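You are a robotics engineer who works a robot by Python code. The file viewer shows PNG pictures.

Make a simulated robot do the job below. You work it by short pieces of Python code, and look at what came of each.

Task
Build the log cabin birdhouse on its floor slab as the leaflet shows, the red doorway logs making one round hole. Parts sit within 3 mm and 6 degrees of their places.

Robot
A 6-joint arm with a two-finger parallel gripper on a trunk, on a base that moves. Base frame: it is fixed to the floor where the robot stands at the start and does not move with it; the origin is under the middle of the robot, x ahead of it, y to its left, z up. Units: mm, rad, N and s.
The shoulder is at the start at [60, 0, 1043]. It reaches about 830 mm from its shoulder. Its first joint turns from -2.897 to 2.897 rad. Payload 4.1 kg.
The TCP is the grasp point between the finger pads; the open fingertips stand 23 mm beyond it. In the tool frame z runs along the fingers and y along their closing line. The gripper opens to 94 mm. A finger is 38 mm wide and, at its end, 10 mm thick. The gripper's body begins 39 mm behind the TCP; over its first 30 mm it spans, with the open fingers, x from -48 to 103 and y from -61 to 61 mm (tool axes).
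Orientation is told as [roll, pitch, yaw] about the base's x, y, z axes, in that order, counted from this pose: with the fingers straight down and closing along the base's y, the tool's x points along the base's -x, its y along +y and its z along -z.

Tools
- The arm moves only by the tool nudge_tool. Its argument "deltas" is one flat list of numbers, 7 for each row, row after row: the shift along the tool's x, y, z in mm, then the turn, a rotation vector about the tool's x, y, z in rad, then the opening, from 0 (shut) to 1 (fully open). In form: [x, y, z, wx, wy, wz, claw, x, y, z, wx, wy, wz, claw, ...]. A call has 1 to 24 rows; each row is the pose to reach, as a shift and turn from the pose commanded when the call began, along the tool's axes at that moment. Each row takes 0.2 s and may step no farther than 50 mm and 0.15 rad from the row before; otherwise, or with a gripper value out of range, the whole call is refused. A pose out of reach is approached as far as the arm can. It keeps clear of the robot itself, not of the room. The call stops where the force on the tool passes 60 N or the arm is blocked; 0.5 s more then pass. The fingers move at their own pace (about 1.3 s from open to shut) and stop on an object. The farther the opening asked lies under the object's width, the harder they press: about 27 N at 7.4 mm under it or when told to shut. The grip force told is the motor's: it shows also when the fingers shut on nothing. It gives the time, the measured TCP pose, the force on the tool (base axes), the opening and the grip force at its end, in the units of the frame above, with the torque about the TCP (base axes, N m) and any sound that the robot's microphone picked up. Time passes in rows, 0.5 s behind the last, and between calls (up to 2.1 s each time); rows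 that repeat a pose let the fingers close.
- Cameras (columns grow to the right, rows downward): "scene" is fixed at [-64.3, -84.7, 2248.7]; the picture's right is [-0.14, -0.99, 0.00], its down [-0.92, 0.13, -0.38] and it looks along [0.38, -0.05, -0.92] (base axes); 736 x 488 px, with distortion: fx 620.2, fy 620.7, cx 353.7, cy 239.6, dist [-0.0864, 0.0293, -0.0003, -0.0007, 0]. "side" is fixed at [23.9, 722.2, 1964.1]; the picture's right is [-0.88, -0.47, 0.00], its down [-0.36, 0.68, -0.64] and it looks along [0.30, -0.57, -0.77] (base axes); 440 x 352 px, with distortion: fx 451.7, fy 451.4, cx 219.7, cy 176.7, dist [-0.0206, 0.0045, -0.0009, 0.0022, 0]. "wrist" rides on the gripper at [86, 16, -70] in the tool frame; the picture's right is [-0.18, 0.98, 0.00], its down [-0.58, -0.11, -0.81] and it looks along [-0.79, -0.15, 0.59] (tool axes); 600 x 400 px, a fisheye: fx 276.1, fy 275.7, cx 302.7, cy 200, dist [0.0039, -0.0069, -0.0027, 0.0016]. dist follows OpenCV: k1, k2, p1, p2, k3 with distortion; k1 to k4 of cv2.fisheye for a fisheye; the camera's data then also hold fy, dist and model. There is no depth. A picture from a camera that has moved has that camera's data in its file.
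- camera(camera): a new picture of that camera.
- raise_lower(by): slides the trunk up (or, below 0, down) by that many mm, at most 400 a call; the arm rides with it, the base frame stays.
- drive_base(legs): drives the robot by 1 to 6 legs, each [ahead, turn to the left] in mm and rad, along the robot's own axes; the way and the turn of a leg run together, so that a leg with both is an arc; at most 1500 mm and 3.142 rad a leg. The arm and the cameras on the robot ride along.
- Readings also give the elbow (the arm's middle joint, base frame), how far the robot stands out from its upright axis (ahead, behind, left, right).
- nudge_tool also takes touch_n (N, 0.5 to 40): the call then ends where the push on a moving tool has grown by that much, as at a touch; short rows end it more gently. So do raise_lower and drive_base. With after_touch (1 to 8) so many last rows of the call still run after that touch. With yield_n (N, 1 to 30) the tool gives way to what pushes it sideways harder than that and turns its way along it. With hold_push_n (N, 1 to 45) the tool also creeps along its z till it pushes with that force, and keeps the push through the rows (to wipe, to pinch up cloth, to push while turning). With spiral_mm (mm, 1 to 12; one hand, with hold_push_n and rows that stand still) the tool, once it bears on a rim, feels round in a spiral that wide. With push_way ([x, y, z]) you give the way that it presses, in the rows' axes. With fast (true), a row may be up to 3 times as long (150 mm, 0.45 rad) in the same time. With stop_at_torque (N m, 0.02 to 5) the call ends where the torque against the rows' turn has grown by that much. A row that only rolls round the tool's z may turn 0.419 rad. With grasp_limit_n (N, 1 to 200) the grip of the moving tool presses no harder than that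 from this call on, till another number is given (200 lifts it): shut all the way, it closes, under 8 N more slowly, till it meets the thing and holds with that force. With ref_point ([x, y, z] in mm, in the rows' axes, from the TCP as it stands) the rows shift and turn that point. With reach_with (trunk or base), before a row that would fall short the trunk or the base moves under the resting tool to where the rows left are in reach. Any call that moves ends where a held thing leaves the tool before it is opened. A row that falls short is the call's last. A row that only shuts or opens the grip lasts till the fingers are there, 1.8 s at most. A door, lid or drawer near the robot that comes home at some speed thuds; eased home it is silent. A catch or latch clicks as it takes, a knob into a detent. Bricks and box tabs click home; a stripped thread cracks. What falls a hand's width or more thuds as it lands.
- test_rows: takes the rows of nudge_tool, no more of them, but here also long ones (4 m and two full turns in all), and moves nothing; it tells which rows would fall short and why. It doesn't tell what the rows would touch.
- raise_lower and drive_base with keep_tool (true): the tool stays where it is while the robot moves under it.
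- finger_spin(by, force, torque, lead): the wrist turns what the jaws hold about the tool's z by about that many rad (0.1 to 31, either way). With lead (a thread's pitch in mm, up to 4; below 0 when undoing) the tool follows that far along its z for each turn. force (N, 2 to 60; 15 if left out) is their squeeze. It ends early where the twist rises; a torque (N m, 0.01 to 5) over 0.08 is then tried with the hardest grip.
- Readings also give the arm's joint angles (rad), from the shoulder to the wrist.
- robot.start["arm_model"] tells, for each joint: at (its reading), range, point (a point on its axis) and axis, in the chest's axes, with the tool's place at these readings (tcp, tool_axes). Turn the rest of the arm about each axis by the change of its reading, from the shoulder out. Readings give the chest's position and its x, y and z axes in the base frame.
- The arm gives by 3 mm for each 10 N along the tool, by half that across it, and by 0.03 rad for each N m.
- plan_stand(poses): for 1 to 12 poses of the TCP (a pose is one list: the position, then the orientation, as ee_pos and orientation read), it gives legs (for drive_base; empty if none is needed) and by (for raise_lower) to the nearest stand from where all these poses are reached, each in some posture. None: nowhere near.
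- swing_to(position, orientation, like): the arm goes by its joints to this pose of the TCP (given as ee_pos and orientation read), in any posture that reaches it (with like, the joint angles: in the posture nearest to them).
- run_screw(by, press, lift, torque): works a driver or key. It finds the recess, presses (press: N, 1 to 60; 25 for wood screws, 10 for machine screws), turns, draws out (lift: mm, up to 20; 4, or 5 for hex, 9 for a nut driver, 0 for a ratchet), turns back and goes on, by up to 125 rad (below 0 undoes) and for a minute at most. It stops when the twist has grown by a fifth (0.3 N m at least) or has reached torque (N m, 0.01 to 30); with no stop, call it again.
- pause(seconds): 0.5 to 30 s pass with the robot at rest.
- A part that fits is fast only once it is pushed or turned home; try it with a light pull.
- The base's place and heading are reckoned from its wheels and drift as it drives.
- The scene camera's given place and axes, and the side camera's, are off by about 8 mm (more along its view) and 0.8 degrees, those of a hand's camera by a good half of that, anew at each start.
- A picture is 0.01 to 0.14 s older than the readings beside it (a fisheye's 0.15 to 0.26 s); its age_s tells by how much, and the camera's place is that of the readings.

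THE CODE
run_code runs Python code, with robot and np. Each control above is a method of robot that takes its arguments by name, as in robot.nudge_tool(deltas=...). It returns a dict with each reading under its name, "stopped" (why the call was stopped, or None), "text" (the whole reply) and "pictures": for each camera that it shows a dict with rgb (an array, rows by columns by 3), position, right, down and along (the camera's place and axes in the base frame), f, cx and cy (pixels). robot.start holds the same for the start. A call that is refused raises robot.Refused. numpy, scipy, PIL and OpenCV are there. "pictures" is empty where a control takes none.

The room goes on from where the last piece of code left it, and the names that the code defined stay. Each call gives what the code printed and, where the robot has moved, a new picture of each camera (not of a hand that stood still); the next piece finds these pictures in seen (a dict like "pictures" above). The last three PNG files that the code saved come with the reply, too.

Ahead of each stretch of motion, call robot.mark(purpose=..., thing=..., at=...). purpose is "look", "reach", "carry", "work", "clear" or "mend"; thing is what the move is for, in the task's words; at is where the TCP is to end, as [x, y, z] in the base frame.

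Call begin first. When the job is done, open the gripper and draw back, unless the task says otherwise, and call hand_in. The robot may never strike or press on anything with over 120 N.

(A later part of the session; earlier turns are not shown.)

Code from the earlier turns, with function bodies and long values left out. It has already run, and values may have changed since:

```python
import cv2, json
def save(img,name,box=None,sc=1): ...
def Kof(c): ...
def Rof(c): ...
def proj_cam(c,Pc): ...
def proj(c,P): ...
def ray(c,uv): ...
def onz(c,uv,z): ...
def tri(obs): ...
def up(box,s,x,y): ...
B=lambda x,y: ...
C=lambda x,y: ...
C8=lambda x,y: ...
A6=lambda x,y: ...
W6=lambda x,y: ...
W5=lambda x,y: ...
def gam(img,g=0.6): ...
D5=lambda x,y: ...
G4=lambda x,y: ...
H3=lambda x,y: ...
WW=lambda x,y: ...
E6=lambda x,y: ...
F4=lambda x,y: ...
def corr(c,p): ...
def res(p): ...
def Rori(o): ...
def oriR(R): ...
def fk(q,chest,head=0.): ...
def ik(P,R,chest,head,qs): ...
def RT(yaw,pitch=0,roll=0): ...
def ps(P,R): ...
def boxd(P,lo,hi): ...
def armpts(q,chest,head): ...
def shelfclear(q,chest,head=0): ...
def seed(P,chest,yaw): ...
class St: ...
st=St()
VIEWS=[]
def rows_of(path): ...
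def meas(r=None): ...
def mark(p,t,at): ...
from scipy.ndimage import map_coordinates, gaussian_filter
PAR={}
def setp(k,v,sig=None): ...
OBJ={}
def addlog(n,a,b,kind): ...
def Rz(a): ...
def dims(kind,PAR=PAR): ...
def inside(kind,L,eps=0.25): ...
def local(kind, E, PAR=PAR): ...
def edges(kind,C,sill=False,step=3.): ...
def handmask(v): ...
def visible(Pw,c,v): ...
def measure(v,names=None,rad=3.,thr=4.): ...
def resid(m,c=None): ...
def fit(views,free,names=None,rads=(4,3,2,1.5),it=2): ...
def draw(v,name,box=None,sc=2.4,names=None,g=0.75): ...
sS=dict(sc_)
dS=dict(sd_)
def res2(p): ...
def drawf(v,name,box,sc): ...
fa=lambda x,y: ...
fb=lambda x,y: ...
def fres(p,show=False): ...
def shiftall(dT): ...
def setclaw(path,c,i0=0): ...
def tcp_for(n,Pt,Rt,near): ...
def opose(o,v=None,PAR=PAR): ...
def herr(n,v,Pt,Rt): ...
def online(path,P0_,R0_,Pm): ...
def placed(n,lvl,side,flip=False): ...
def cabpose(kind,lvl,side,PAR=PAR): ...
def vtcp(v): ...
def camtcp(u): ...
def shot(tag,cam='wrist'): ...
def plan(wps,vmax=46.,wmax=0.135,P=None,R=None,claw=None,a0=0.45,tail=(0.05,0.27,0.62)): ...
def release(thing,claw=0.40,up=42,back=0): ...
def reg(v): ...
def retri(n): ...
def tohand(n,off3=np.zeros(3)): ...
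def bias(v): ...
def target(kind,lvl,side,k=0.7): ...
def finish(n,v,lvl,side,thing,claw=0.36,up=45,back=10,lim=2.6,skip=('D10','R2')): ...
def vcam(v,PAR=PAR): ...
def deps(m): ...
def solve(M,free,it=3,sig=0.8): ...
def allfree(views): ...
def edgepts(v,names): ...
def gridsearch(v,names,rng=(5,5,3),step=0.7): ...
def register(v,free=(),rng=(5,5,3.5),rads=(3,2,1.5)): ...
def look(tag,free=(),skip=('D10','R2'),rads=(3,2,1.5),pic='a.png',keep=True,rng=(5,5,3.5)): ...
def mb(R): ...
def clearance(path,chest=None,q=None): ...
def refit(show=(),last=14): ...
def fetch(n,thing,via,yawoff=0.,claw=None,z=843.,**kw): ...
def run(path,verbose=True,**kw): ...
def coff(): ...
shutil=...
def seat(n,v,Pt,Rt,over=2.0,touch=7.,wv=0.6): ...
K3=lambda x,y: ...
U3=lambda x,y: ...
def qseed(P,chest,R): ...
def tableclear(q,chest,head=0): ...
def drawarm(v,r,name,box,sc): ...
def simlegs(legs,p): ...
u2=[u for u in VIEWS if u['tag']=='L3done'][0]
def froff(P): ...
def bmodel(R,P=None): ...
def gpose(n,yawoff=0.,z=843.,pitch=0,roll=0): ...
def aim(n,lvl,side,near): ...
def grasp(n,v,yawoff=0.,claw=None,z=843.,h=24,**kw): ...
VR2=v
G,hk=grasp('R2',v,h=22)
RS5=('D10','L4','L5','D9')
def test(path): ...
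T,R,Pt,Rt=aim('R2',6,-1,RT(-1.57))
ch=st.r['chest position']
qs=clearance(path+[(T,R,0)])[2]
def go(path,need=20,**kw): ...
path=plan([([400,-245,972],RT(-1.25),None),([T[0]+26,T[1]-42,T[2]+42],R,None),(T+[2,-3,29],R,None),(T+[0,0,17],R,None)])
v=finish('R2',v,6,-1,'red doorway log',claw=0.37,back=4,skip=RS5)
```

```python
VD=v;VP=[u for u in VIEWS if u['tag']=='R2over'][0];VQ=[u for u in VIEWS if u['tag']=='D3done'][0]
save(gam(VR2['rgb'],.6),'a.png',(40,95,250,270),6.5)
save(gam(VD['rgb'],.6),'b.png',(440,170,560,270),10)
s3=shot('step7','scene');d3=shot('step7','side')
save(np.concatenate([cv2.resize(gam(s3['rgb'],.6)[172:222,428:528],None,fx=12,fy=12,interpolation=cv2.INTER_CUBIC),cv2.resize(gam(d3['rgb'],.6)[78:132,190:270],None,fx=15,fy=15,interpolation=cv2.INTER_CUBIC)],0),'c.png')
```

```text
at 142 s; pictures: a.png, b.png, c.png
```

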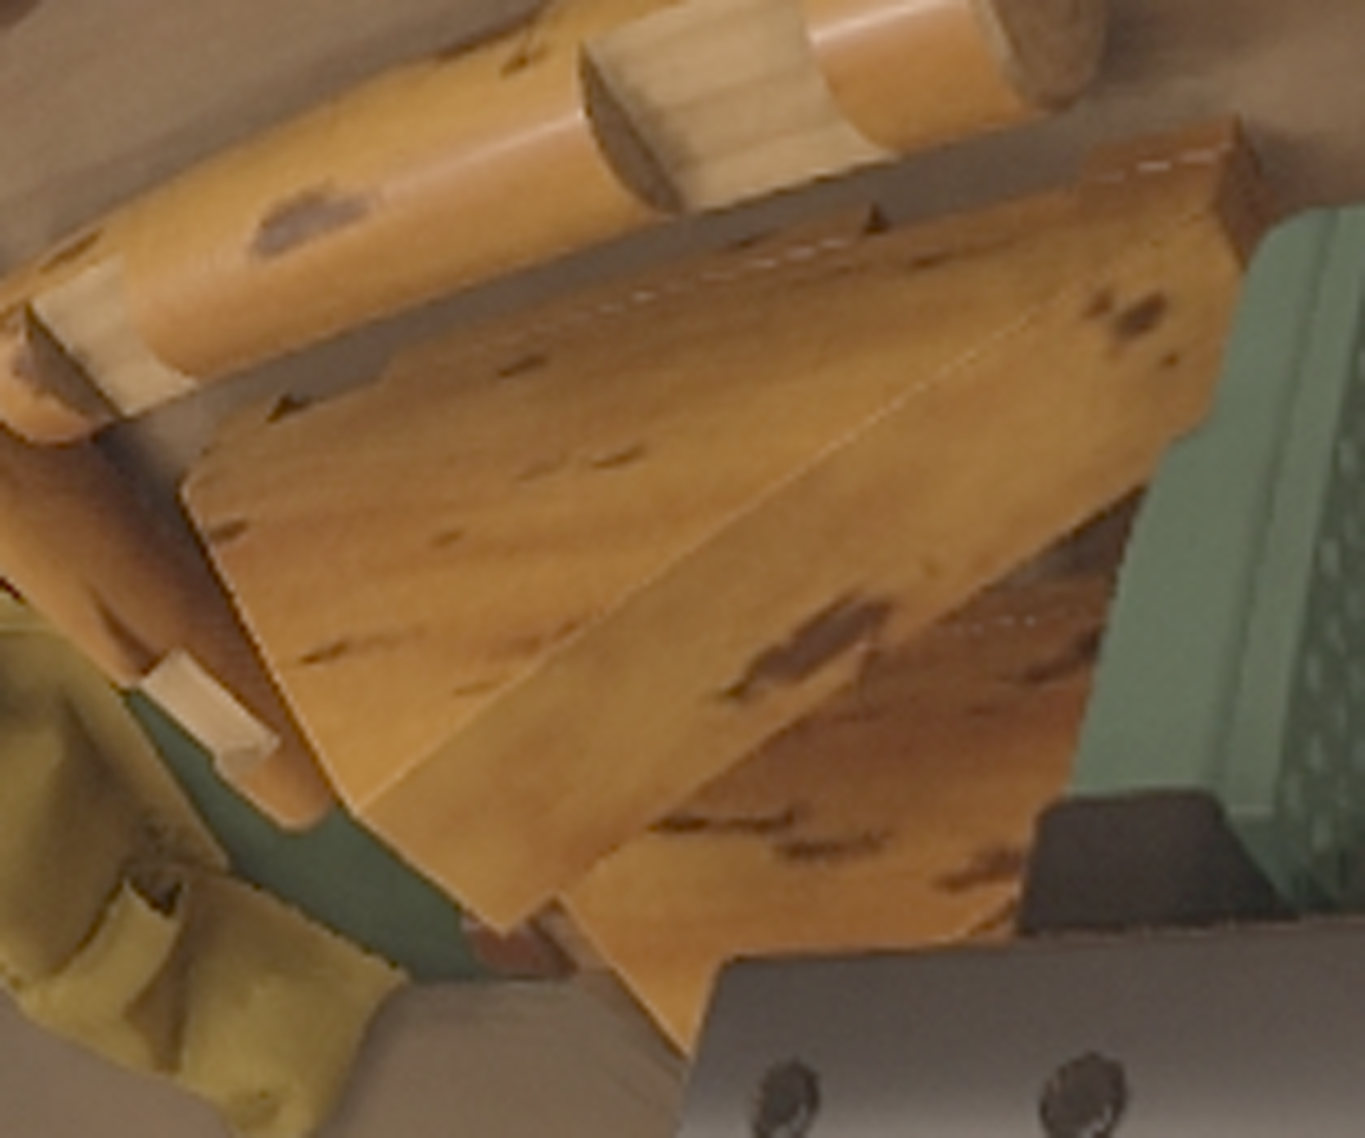

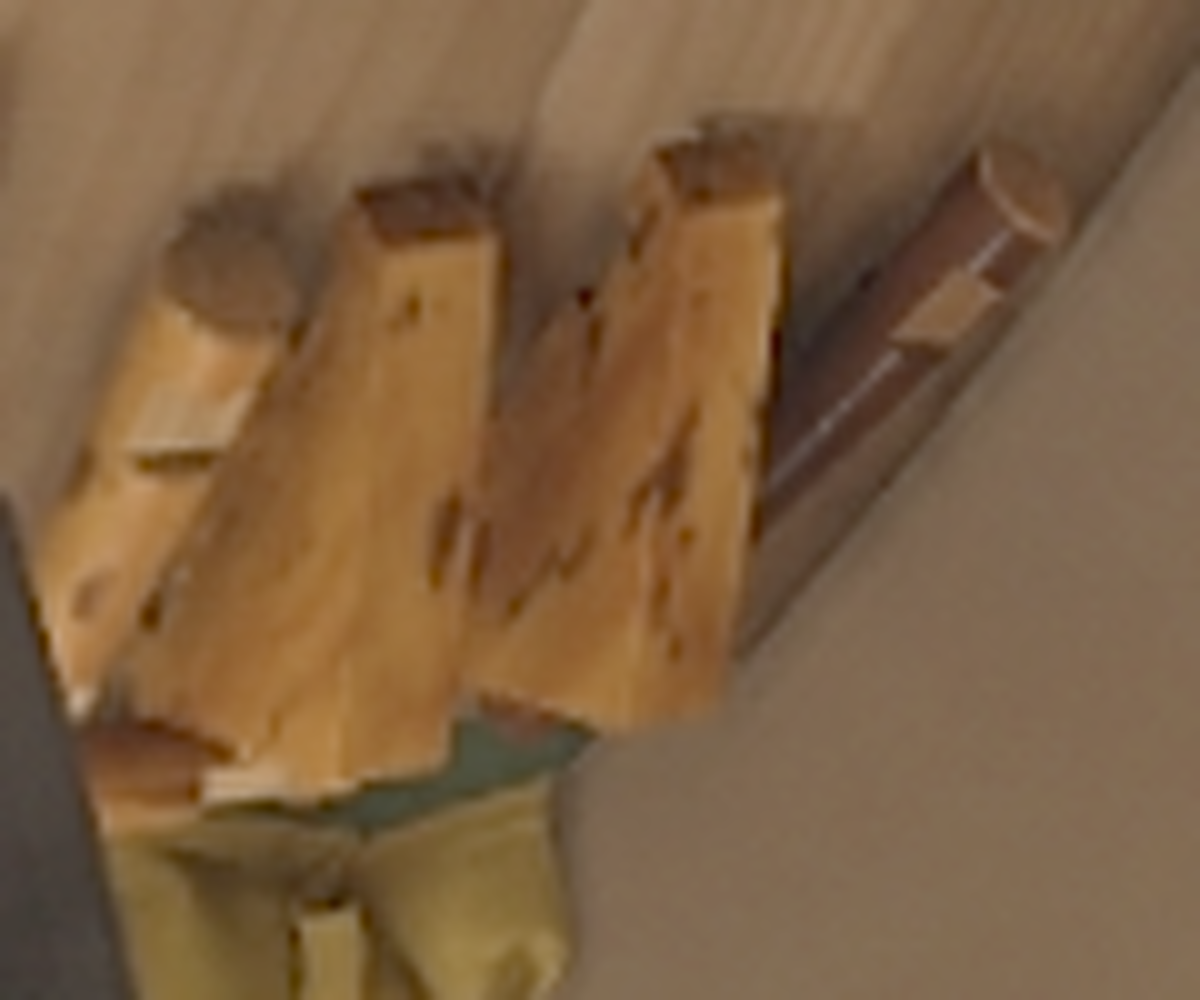

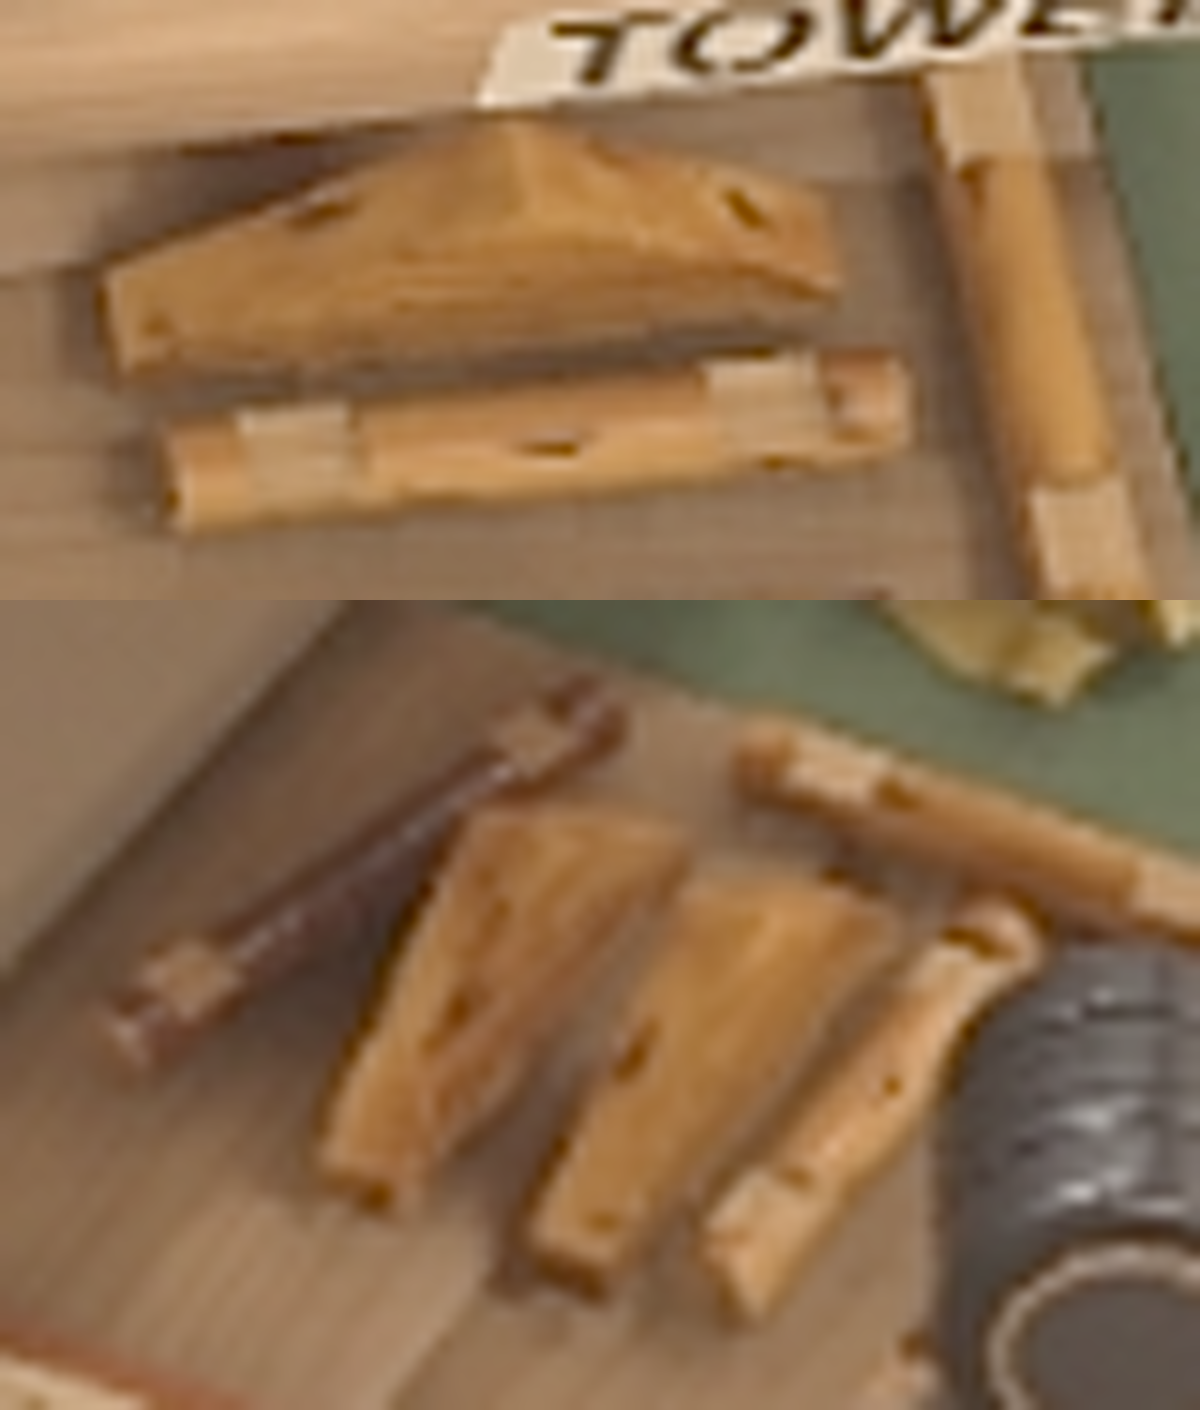

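```python
a_=lambda x,y: up((40,95),6.5,x,y); b_=lambda x,y: up((440,170),10,x,y)
ca,cb=vcam(VR2),vcam(VD)
for nm_,o in {'G1 apex front':[(ca,a_(355,812)),(cb,b_(345,785))],'G1 apex back':[(ca,a_(503,933)),(cb,b_(445,762))],'G1 L bot front':[(ca,a_(1238,120)),(cb,b_(355,195))],'G1 L top front':[(ca,a_(1215,205)),(cb,b_(382,243))],'G2 apex front':[(ca,a_(690,1055)),(cb,b_(630,732))]}.items(): print(nm_,*tri(o))
print(onz(cb,[b_(355,195),b_(470,178),b_(655,152),b_(755,138)],817).round(1), onz(ca,[a_(1238,120),a_(1078,158),a_(878,203),a_(205,450)],817).round(1))
```

```text
G1 apex front [ 583.601 -463.553  878.678] [array([-0. ,  1.5]), array([-0.3, -0.4])]
G1 apex back [ 600.982 -455.499  881.84 ] [array([-0. ,  0.1]), array([-0., -0.])]
G1 L bot front [ 573.663 -369.905  819.369] [array([0.2, 0.4]), array([-0.1, -0. ])]
G1 L top front [ 576.039 -371.343  828.06 ] [array([0., 0.]), array([-0., -0.])]
G2 apex front [ 655.002 -477.872  872.003] [array([-0.7,  2.5]), array([-0.4, -1.1])]
[[ 576.1 -373.5  817. ]
 [ 598.2 -372.9  817. ]
 [ 636.2 -372.3  817. ]
 [ 658.2 -372.1  817. ]] [[ 574.9 -371.   817. ]
 [ 575.  -387.9  817. ]
 [ 574.3 -410.9  817. ]
 [ 577.8 -537.3  817. ]]
at 142 s; pictures: none, as the robot has not moved
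```

```python
setp('gshape',[11.5,82,0,54,-11.7],[1,4,3,4,.3]) # half thick, half len, end top, apex, bottom
edgesL,localL,insideL=edges,local,inside
def gverts(PAR=PAR):
    t,hl,ze,za,zb=PAR['gshape'];sh=PAR['shape'];s,hw,zn=sh[5],sh[2],-sh[7]/2
    pr=np.array([[-hl,zb],[-hl,ze],[0,za],[hl,ze],[hl,zb],[s+hw,zb],[s+hw,zn],[s-hw,zn],[s-hw,zb],[-s+hw,zb],[-s+hw,zn],[-s-hw,zn],[-s-hw,zb]])
    return np.r_[np.c_[pr[:,0],np.full(13,-t),pr[:,1]],np.c_[pr[:,0],np.full(13,t),pr[:,1]]]
GE=[(i+o,(i+1)%13+o) for o in (0,13) for i in range(13)]+[(i,i+13) for i in range(5)]
def edges(kind,C,sill=False,step=3.):
    if kind=='F': return redges(step)
    if kind!='G': return edgesL(kind,C,sill,step)
    V=gverts();E=[]
    for a,b in GE:
        L=np.linalg.norm(V[a]-V[b]);n=max(1,int((L-2)/step))
        for t in (np.arange(n)+.5)/n: E.append([a,b,(1+t*(L-2))/L,0,0,0,0])
    return np.array(E)
def local(kind,E,PAR=PAR):
    if kind=='F': return rlocal(E)
    if kind!='G': return localL(kind,E,PAR)
    V=gverts(PAR);return V[E[:,0].astype(int)]*(1-E[:,2:3])+V[E[:,1].astype(int)]*E[:,2:3]
def inside(kind,L,eps=0.25):
    if kind=='F': return rinside(L,eps)
    if kind!='G': return insideL(kind,L,eps)
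    t,hl,ze,za,zb=PAR['gshape'];sh=PAR['shape'];ax=abs(L[...,0]);eps=0.1
    return (ax<hl-eps)&(abs(L[...,1])<t-eps)&(L[...,2]>zb+eps)&(L[...,2]<za+(ze-za)*ax/hl-eps)&~((abs(ax-sh[5])<sh[2]+eps)&(L[...,2]<-sh[7]/2+eps))
def tang(kind,E,L):
    if kind in 'GF':
        E2=E.copy();E2[:,2]+=1e-3;d=local(kind,E2)-L;return d/np.linalg.norm(d,axis=1)[:,None]
    return np.where(E[:,6:7]>0,np.c_[0*L[:,0],L[:,2],-L[:,1]]/12,[[1,0,0]])
def measure(v,names=None,rad=3.,thr=4.):
    c=vcam(v);m=handmask(v);out=[]
    if 'lab' not in v: v['lab']=gaussian_filter(v['rgb'].astype(np.float32),(0.6,0.6,0))
    for n,o in v['objs'].items():
        if names is not None and n not in names: continue
        if n in v.get('skip',()): continue
        P,R=opose(o,v);C=(c['position']-P)@R;dist=np.linalg.norm(C);ppm=c['f']/dist
        E=edges(o['kind'],C,o.get('lvl')==0,step=float(np.clip(2.0/ppm,2.2,5)))
        L=local(o['kind'],E);Pw=P+L@R.T;uv=proj(c,Pw)
        ok=(uv[:,0]>3)&(uv[:,1]>3)&(uv[:,0]<m.shape[1]-4)&(uv[:,1]<m.shape[0]-4)
        ok[ok]=m[uv[ok,1].round().astype(int),uv[ok,0].round().astype(int)]==0
        if ok.sum()<5: continue
        E,L,Pw,uv=E[ok],L[ok],Pw[ok],uv[ok];ok=visible(Pw,c,v)
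        if ok.sum()<5: continue
        E,L,Pw,uv=E[ok],L[ok],Pw[ok],uv[ok]
        T=tang(o['kind'],E,L)
        t2=proj(c,Pw+0.3*T@R.T)-uv;tl=np.linalg.norm(t2,axis=1);t2/=tl[:,None]+1e-9;nr=np.c_[-t2[:,1],t2[:,0]]
        ss=np.arange(-rad-.5,rad+.51,.25);prof=0
        for dt in (-.7,0,.7):
            q=uv[:,None]+nr[:,None]*ss[None,:,None]+t2[:,None]*dt
            prof=prof+np.stack([map_coordinates(v['lab'][...,k],[q[...,1],q[...,0]],order=1,mode='nearest') for k in range(3)],-1)/3
        g=np.linalg.norm(prof[:,4:]-prof[:,:-4],axis=2);s2=ss[2:-2]
        pk=np.zeros_like(g,bool);pk[:,1:-1]=(g[:,1:-1]>=g[:,:-2])&(g[:,1:-1]>=g[:,2:])
        sc2=np.where(pk,g*np.exp(-0.5*(s2/(0.7*rad))**2),0);j=sc2.argmax(1);i=np.arange(len(j))
        jj=np.clip(j,1,len(s2)-2);a,b,d=g[i,jj-1],g[i,jj],g[i,jj+1];off=s2[jj]+0.25*np.clip(0.5*(a-d)/(a-2*b+d-1e-9),-1,1)
        ok=(sc2.max(1)>0)&(b>thr)&(tl>0.3*ppm*0.25)
        if ok.sum()<4: continue
        out.append(dict(v=v,n=n,o=o,E=E[ok],uv=(uv+nr*off[:,None])[ok],nr=nr[ok],w=np.clip(b[ok]/18,0.25,1)*v.get('w',1.)))
    return out
def edgepts(v,names):
    c=vcam(v);m=handmask(v);A=[];Tt=[]
    for n in names:
        o=v['objs'][n];P,R=opose(o,v);C=(c['position']-P)@R
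        if np.linalg.norm(C)>420: continue
        E=edges(o['kind'],C,o.get('lvl')==0,step=3.5);L=local(o['kind'],E);Pw=P+L@R.T;uv=proj(c,Pw)
        ok=(uv[:,0]>3)&(uv[:,1]>3)&(uv[:,0]<m.shape[1]-4)&(uv[:,1]<m.shape[0]-4)
        ok[ok]=m[uv[ok,1].round().astype(int),uv[ok,0].round().astype(int)]==0
        if ok.sum()<3: continue
        ok[ok]=visible(Pw[ok],c,v)
        A.append(Pw[ok]);Tt.append((tang(o['kind'],E,L)@R.T)[ok])
    return np.concatenate(A),np.concatenate(Tt)
def deps(m):
    v,o=m['v'],m['o'];return [k for k in (v['cam'],v.get('par'),v.get('frame'),'mount' if v['cam']=='wrist' else None,'shape',{'G':'gshape','F':'rshape'}.get(o['kind']),o['par'],{'table':'zt','cab':'slab'}.get(o['mode'])) if k]
addlog('G1',[587.5,-504],[586.7,-404],'G');addlog('G2',[648,-504],[647,-404],'G')
GV=[VR2,VD,VP,VQ,u2,dS,sS]+[u for u in VIEWS if u['tag'] in ('D7done','D5done','L1done')]
for u in GV:
    u['objs']['G1']=OBJ['G1'];u['objs']['G2']=OBJ['G2']
sS['skip']=sS['skip']+('G2',)
print(fit(GV,['G1','G2','gshape'],names=['G1','G2'],rads=(4,3,2,1.5),it=3)[:3]);print(PAR['G1'],PAR['G2'],PAR['gshape'])
draw(VR2,'a.png',(30,80,260,280),5.5);draw(VD,'b.png',(430,165,570,270),8.5);draw(dS,'c.png',(190,78,280,135),12)
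```

```text
({'G1': array([0.137, 0.208, 0.002]), 'G2': array([0.314, 0.354, 0.006]), 'gshape': array([0.074, 0.175, 0.205, 0.144, 0.2  ])}, np.float64(0.22498630061635452), 1245)
[ 585.449 -449.388    1.564] [ 646.906 -449.809    1.573] [ 11.111  78.452   1.839  56.811 -11.647]
at 142 s; pictures: a.png, b.png, c.png
```

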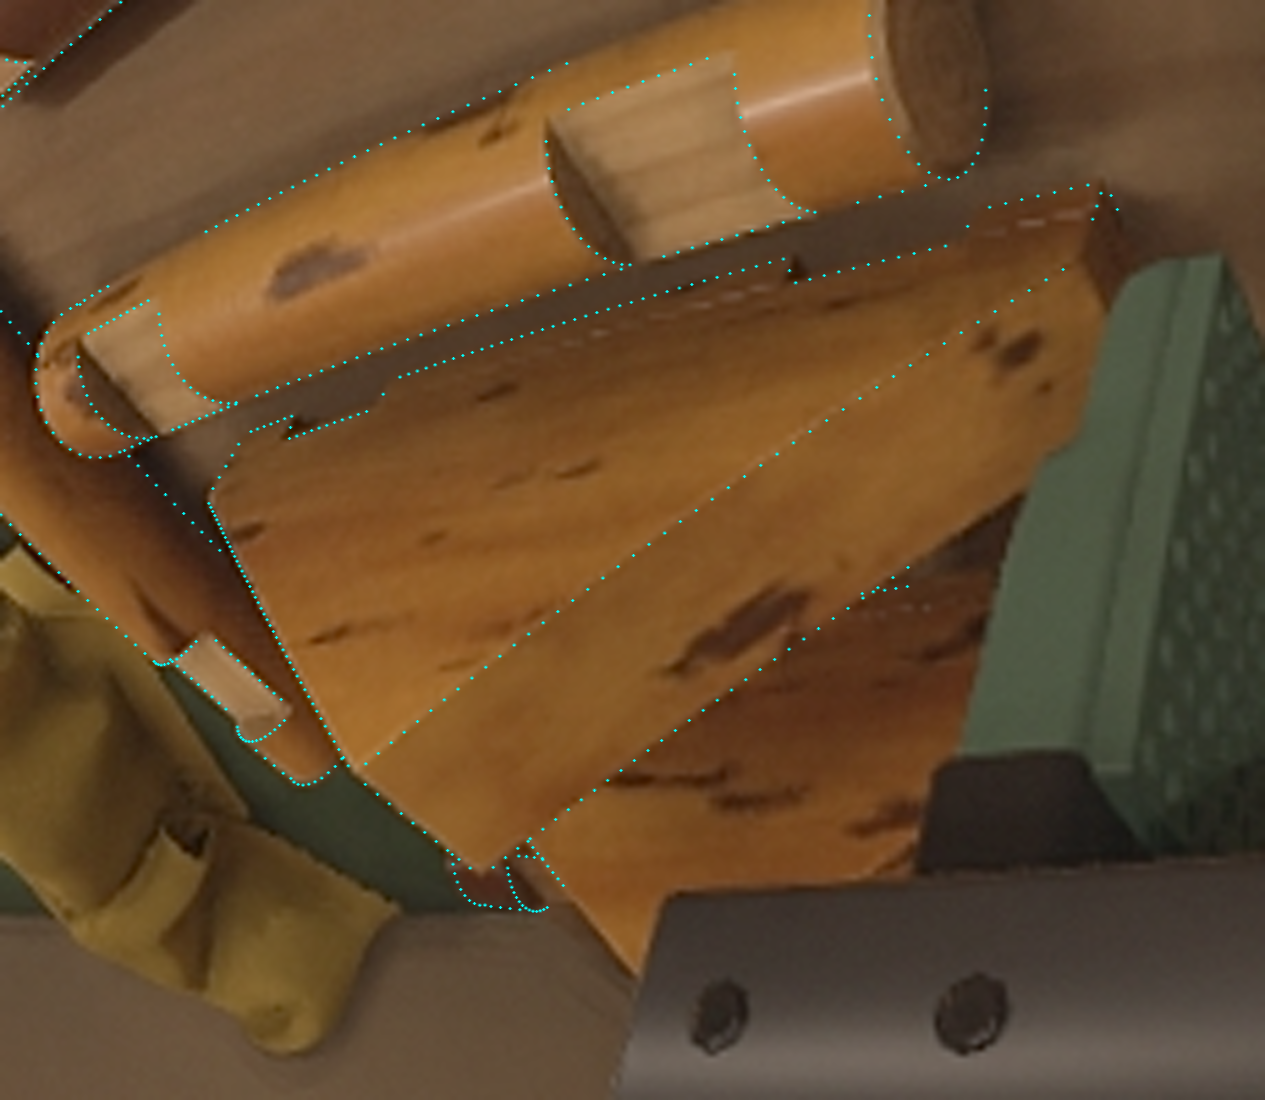

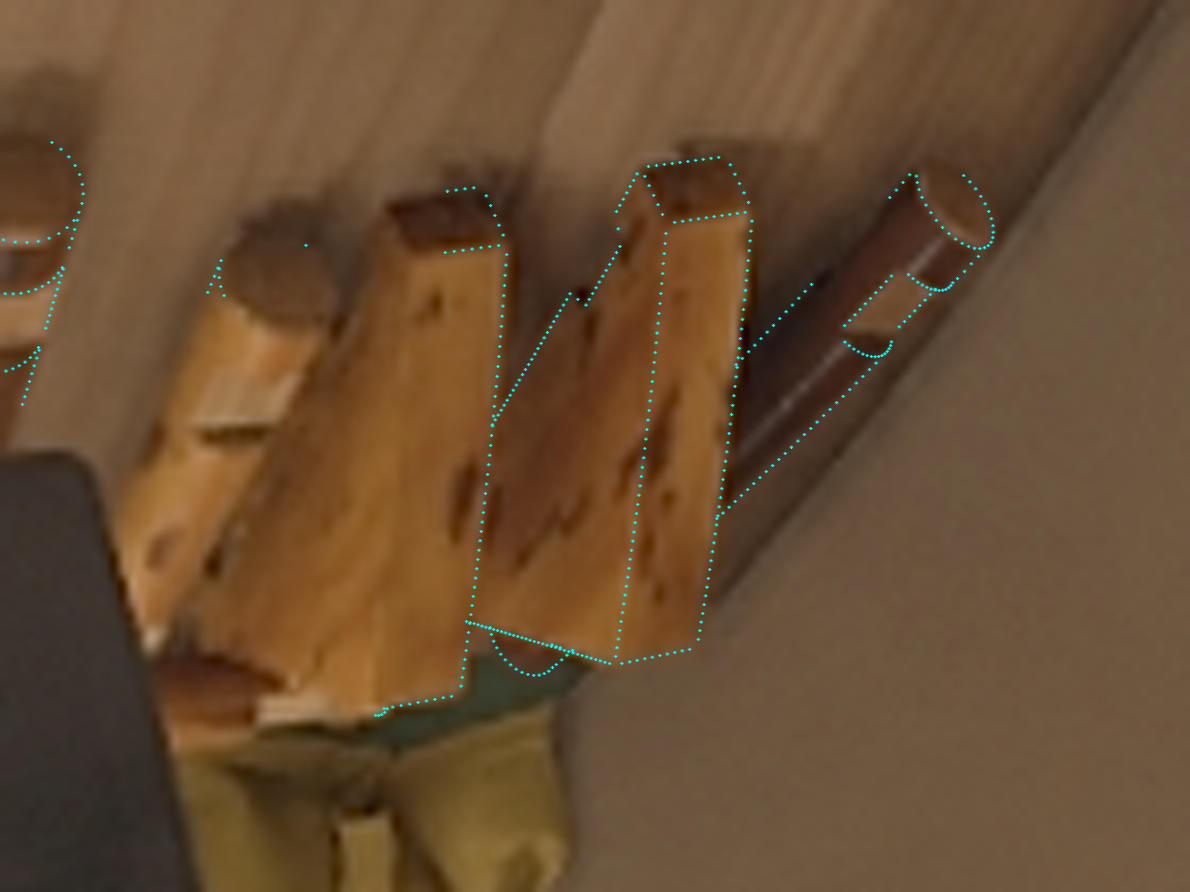

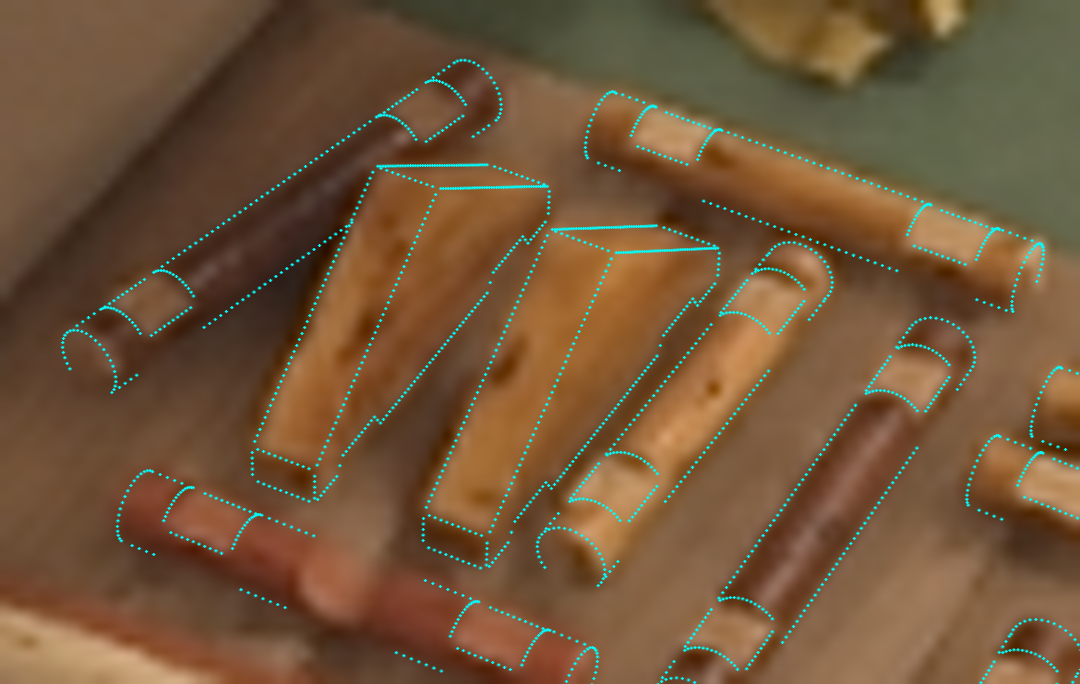

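```python
def allfree(views): return ['wrist','mount','scene','side','shape','gshape','zt','slab']+sorted({o['par'] for v in views for o in v['objs'].values() if o['par']})+[v['par'] for v in views if v.get('par')]+sorted({v['frame'] for v in views if v.get('frame')})
G,Rg=gpose('L4');G=G-bmodel(Rg,G)
mark('reach','light log',G)
path=plan([([380,-165,980],RT(-1.45),0.33),([400,-260,972],RT(-1.1),None),([405,-440,915],RT(-0.45),None),([465,G[1]+8,878],Rg,None),(G+[-16,0,30],Rg,None)])
print(clearance(path)[0]);r=go(path)
v=look('L4hover',['L4'],skip=('D1',),pic=None);VL4=v
draw(v,'a.png')
```

```text
[132, 94, 60, 34, 22, 23, 27, 33, 41, 48, 52, 54, 51, 42, 39, 39, 39]
n 17 t 145.4 stop None pos [ 546.5 -565.6  871.8] err [-1.  -0.5 -2.9] [-0.06  0.06 -0.4 ] F [0.2, -0.4, 1.0] w 30.8 0.0 chest 833.2 []
L4hover med 0.28 n 573 score 0.53/0.27 vis-cmd [-4.5 -2.7 -2. ] rot [-0.08  0.14 -0.26] {'L4': [558.741, -565.133, -0.008]}
at 145 s; pictures: scene, wrist, side, a.png
```

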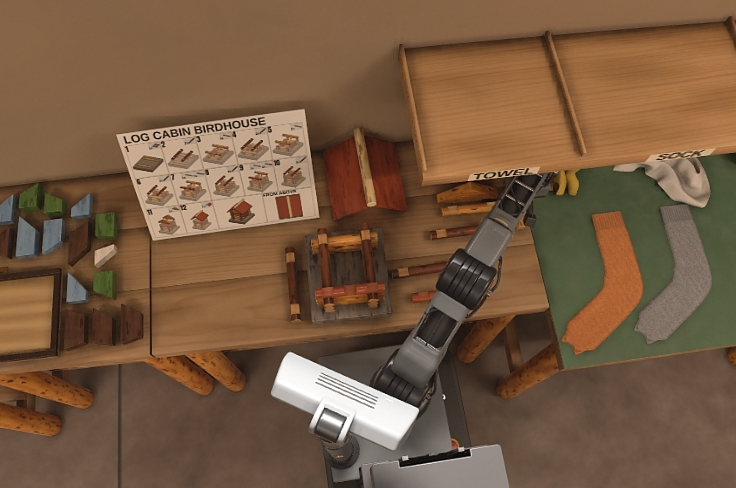

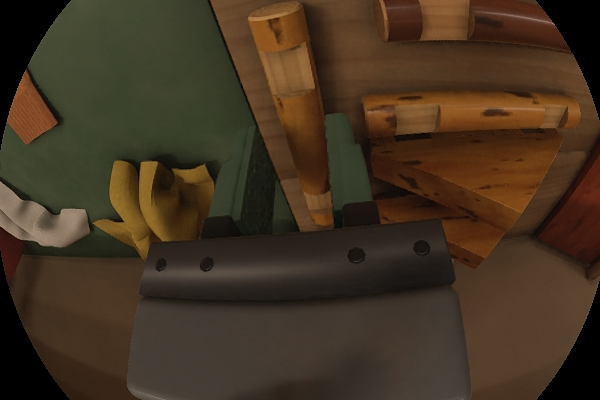

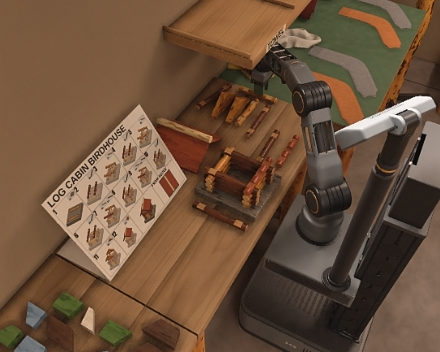

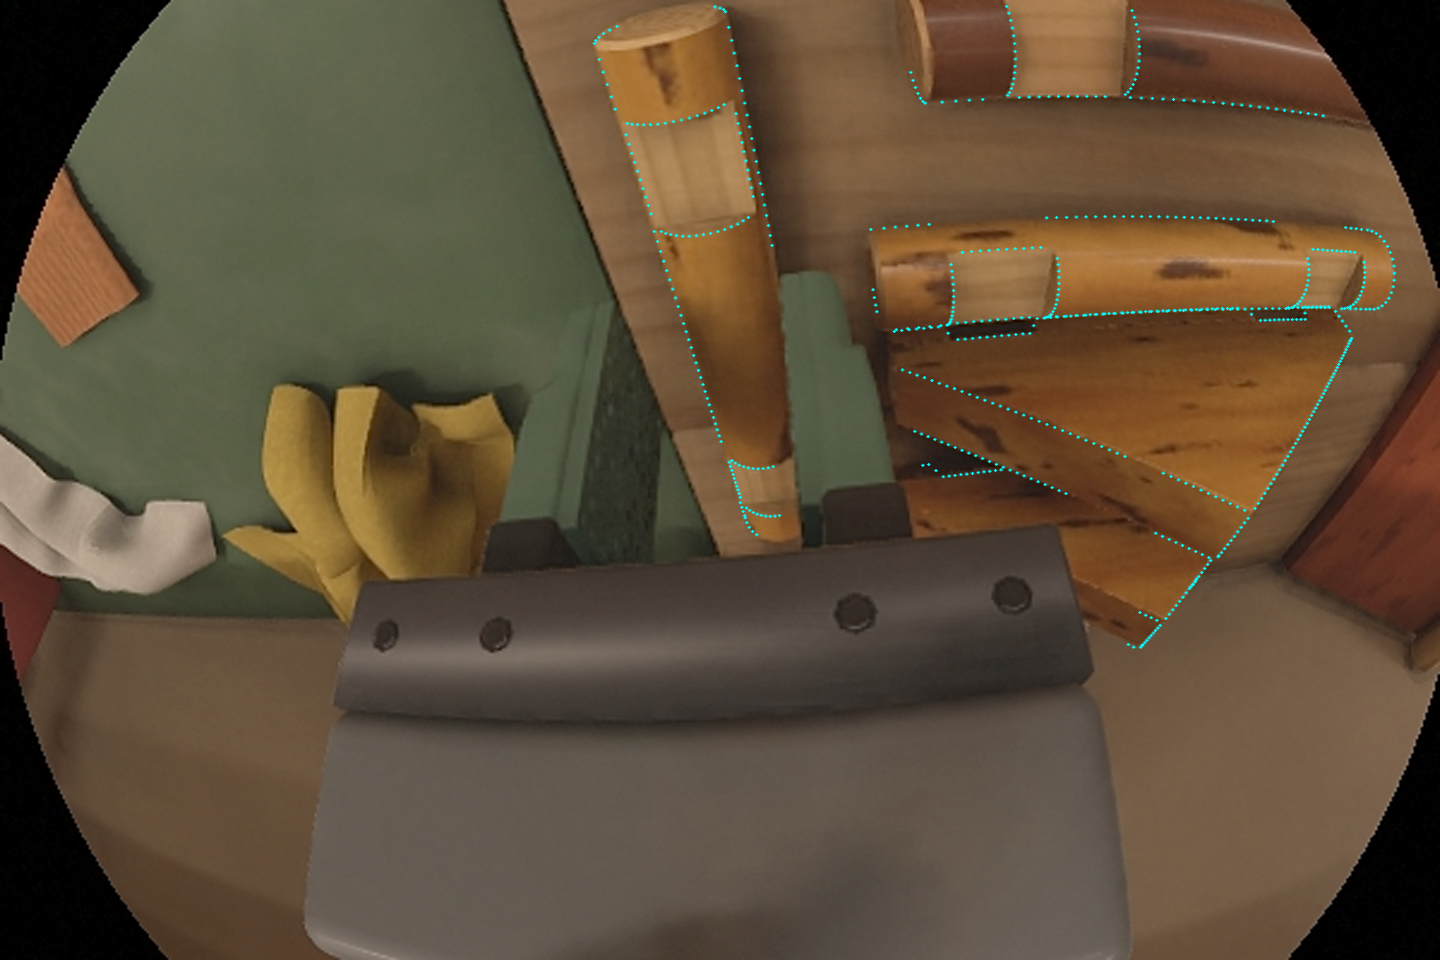

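```python
def grasp(n,v,yawoff=0.,claw=None,z=843.,h=24,**kw):
    G,Rg=gpose(n,yawoff,z,**kw);b=0.6*bias(v)+0.4*bmodel(Rg,G);b[2]=min(b[2],0.7);G=G-b
    path=plan([(G-Rg[:,2]*h,Rg,claw),(G,Rg,None)],vmax=30,tail=(.15,.55))
    r=go(path+[(G,Rg,0.0)],need=10);hk=tohand(n,b)
    assert 19<r['grip_width']<24.5
    return G,hk
G,hk=grasp('L4',v,h=22)
T,R,Pt,Rt=aim('L4',6,1,RT(-1.57))
mark('carry','light log',T)
path=plan([(G+[-6,0,24],st.R,None),([460,G[1]+4,880],st.R,None),([402,-440,918],RT(-0.5),None),([396,-275,970],RT(-1.1),None),([428,-170,978],RT(-1.45),None),(T+[-4,-2,31],R,None),(T+[0,0,17],R,None)])
print(clearance(path)[0])
RS6=('D10','L5','D9','G1','G2')
r=go(path);v=look('L4over',[hk],skip=RS6);print(herr('L4',v,Pt,Rt),bmodel(R))
```

```text
n 5 t 147.2 stop None pos [ 563.5 -563.6  843.7] err [ 0.1 -0.4 -1.2] [ 0.    0.06 -0.04] F [-0.5, 0.2, -0.5] w 22.1 26.6 chest 833.2 []
[44, 40, 48, 52, 51, 49, 46, 39, 33, 29, 27, 28, 42, 67, 92, 101, 102, 103]
n 18 t 151.1 stop None pos [ 480.9 -121.7  950.8] err [ 0.8  0.7 -1.8] [-0.19  0.37 -0.31] F [0.2, -0.1, 0.0] w 22.0 26.9 chest 833.2 []
L4over med 0.31 n 626 score 0.49/0.27 vis-cmd [-2.9  1.3  1.1] rot [-0.12  0.36  0.02] {'h_L4_54': [0.494, -0.163, 14.988, -0.0, 0.002, 0.0]}
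(array([  1.2  ,  -0.363, -19.915]), array([-0.   , -0.005,  0.004]), array([ 476.902, -120.643,  938.784])) [-1.905  1.304 -1.685]
at 151 s; pictures: scene, wrist, side, a.png
```

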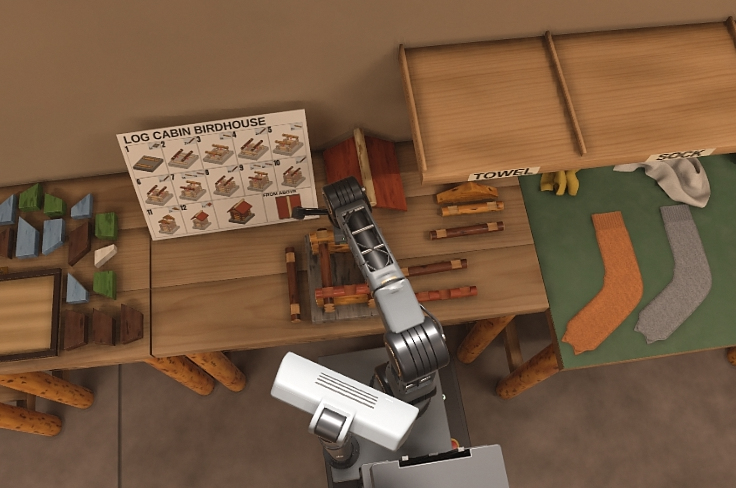

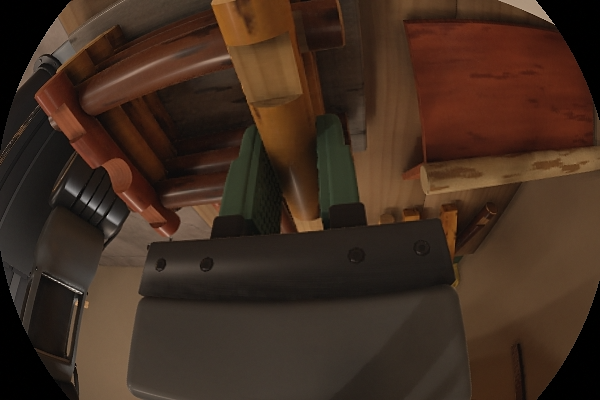

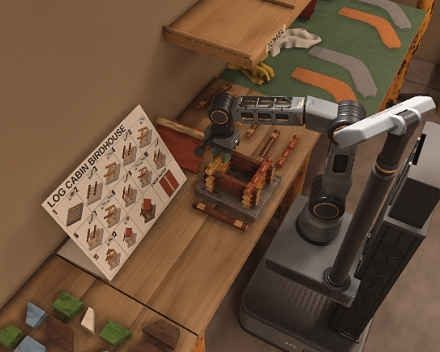

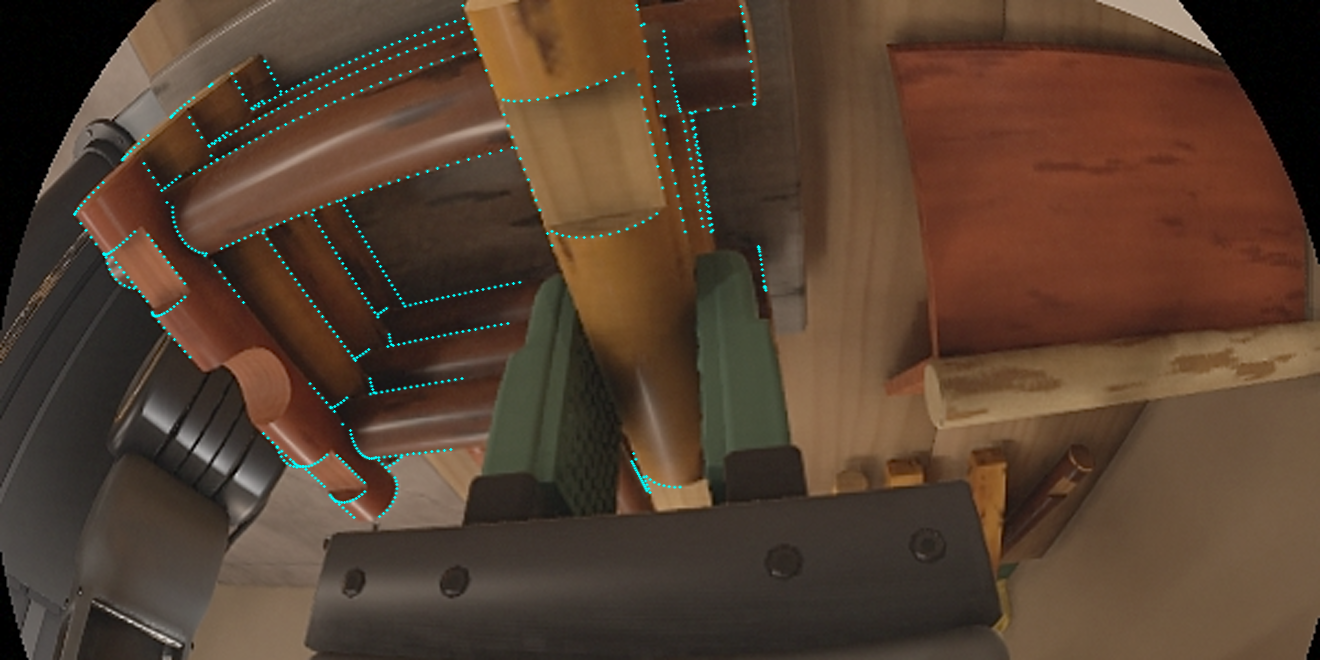

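```python
def fetch(n,thing,via,yawoff=0.,claw=None,z=843.,need=20,**kw):
    G,Rg=gpose(n,yawoff,z,**kw);b=bmodel(Rg,G);b[2]=min(b[2],0.5);G=G-b
    mark('reach',thing,G)
    path=plan(via(G,Rg)+[(G-Rg[:,2]*40,Rg,claw),(G-Rg[:,2]*22,Rg,None),(G,Rg,None)],tail=(.1,.3,.45,.7))
    r=go(path+[(G,Rg,0.0)],need=need);hk=tohand(n,b)
    assert 20<r['grip_width']<24.5
    return G,hk
v=finish('L4',v,6,1,'light log',claw=0.36,skip=RS6)
if OBJ['L4']['mode']=='cab':
    shutil.copy('a.png','c.png');refit(['fr','c_L4','c_R2','D1'])
    G,hk=fetch('D1','dark log',lambda G,Rg:[([445,-40,985],RT(-0.75),None),([G[0]+3,G[1]+2,955],RT(-0.1),None),(G+[0,1,85],Rg,None)])
    T,R,Pt,Rt=aim('D1',7,1,st.R)
    mark('carry','dark log',T)
    path=plan([(G+[0,1,50],st.R,None),([G[0]+1,G[1]-4,955],R,None),([T[0],T[1]+38,T[2]+36],R,None),(T+[0,3,30],R,None),(T+[0,0,17],R,None)])
    r=go(path);v=look('D1over',[hk]);print(herr('D1',v,Pt,Rt),bmodel(R))
```

```text
n 7 t 153.2 stop stopped in row 7: the force on the tool changed by as much as was aske pos [ 481.  -122.6  933.8] err [0.2 0.2 2. ] [-0.14  0.24 -0.07] F [-0.8, 0.0, 0.4] w 22.0 26.7 chest 833.1 []
shift [  0.7  -0.4 -18.8] rot [-0.   -0.22  0.17] z above seat -0.0 tq [0.03, 0.02, 0.03]
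L4seat med 0.29 n 549 score 0.55/0.32 vis-cmd [-2.1  1.7  0.3] rot [-0.06  0.3  -0.02] {}
seat err [-0.4 -0.4 -0.2] [-0.06 -0.03  0.11]
n 5 t 155.3 stop None pos [ 481.7 -112.5  977.7] err [ 0.9  0.3 -1.1] [-0.14  0.24 -0.07] F [-0.4, -0.3, 0.3] w 34.0 0.1 chest 833.2 []
L4done med 0.27 n 762 score 0.51/0.33 vis-cmd [-1.4  2.  -0.4] rot [-0.08  0.16  0.02] {'c_L4': [0.762, -0.47, 0.03, 0.003, -0.0, 0.001]}
fr [-2.842 -3.052 -0.032 -0.     0.001  0.005] [0.693 0.684 0.535 0.001 0.001 0.001]
c_L4 [ 0.736 -0.504  0.031  0.003 -0.     0.001] [0.254 0.136 0.343 0.015 0.003 0.002]
c_R2 [-0.149  0.436  0.172 -0.002 -0.001 -0.002] [0.142 0.124 0.251 0.007 0.002 0.002]
D1 [407.689  13.03   -0.005] [0.531 0.526 0.002]
n 18 t 159.7 stop None pos [416.8  15.4 844. ] err [2.4 0.2 0.6] [-0.22  0.4  -0.1 ] F [-0.3, 0.0, 0.7] w 22.1 27.0 chest 833.2 []
n 8 t 161.8 stop None pos [420.1 -67.8 962.2] err [ 0.8  0.1 -0.7] [-0.12  0.33 -0.03] F [-0.4, 0.2, -0.1] w 22.1 27.1 chest 833.2 []
D1over med 0.21 n 1091 score 0.53/0.32 vis-cmd [-6.2 -2.3  0.6] rot [-0.15  0.41  0.18] {'h_D1_57': [0.497, 0.065, 15.365, -0.001, -0.0, -0.0]}
(array([  1.262,   0.136, -17.385]), array([ 0.002, -0.006,  0.002]), array([412.504, -70.176, 948.085])) [-5.655 -2.064 -0.259]
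at 162 s; pictures: scene, wrist, side, c.png, a.png
```

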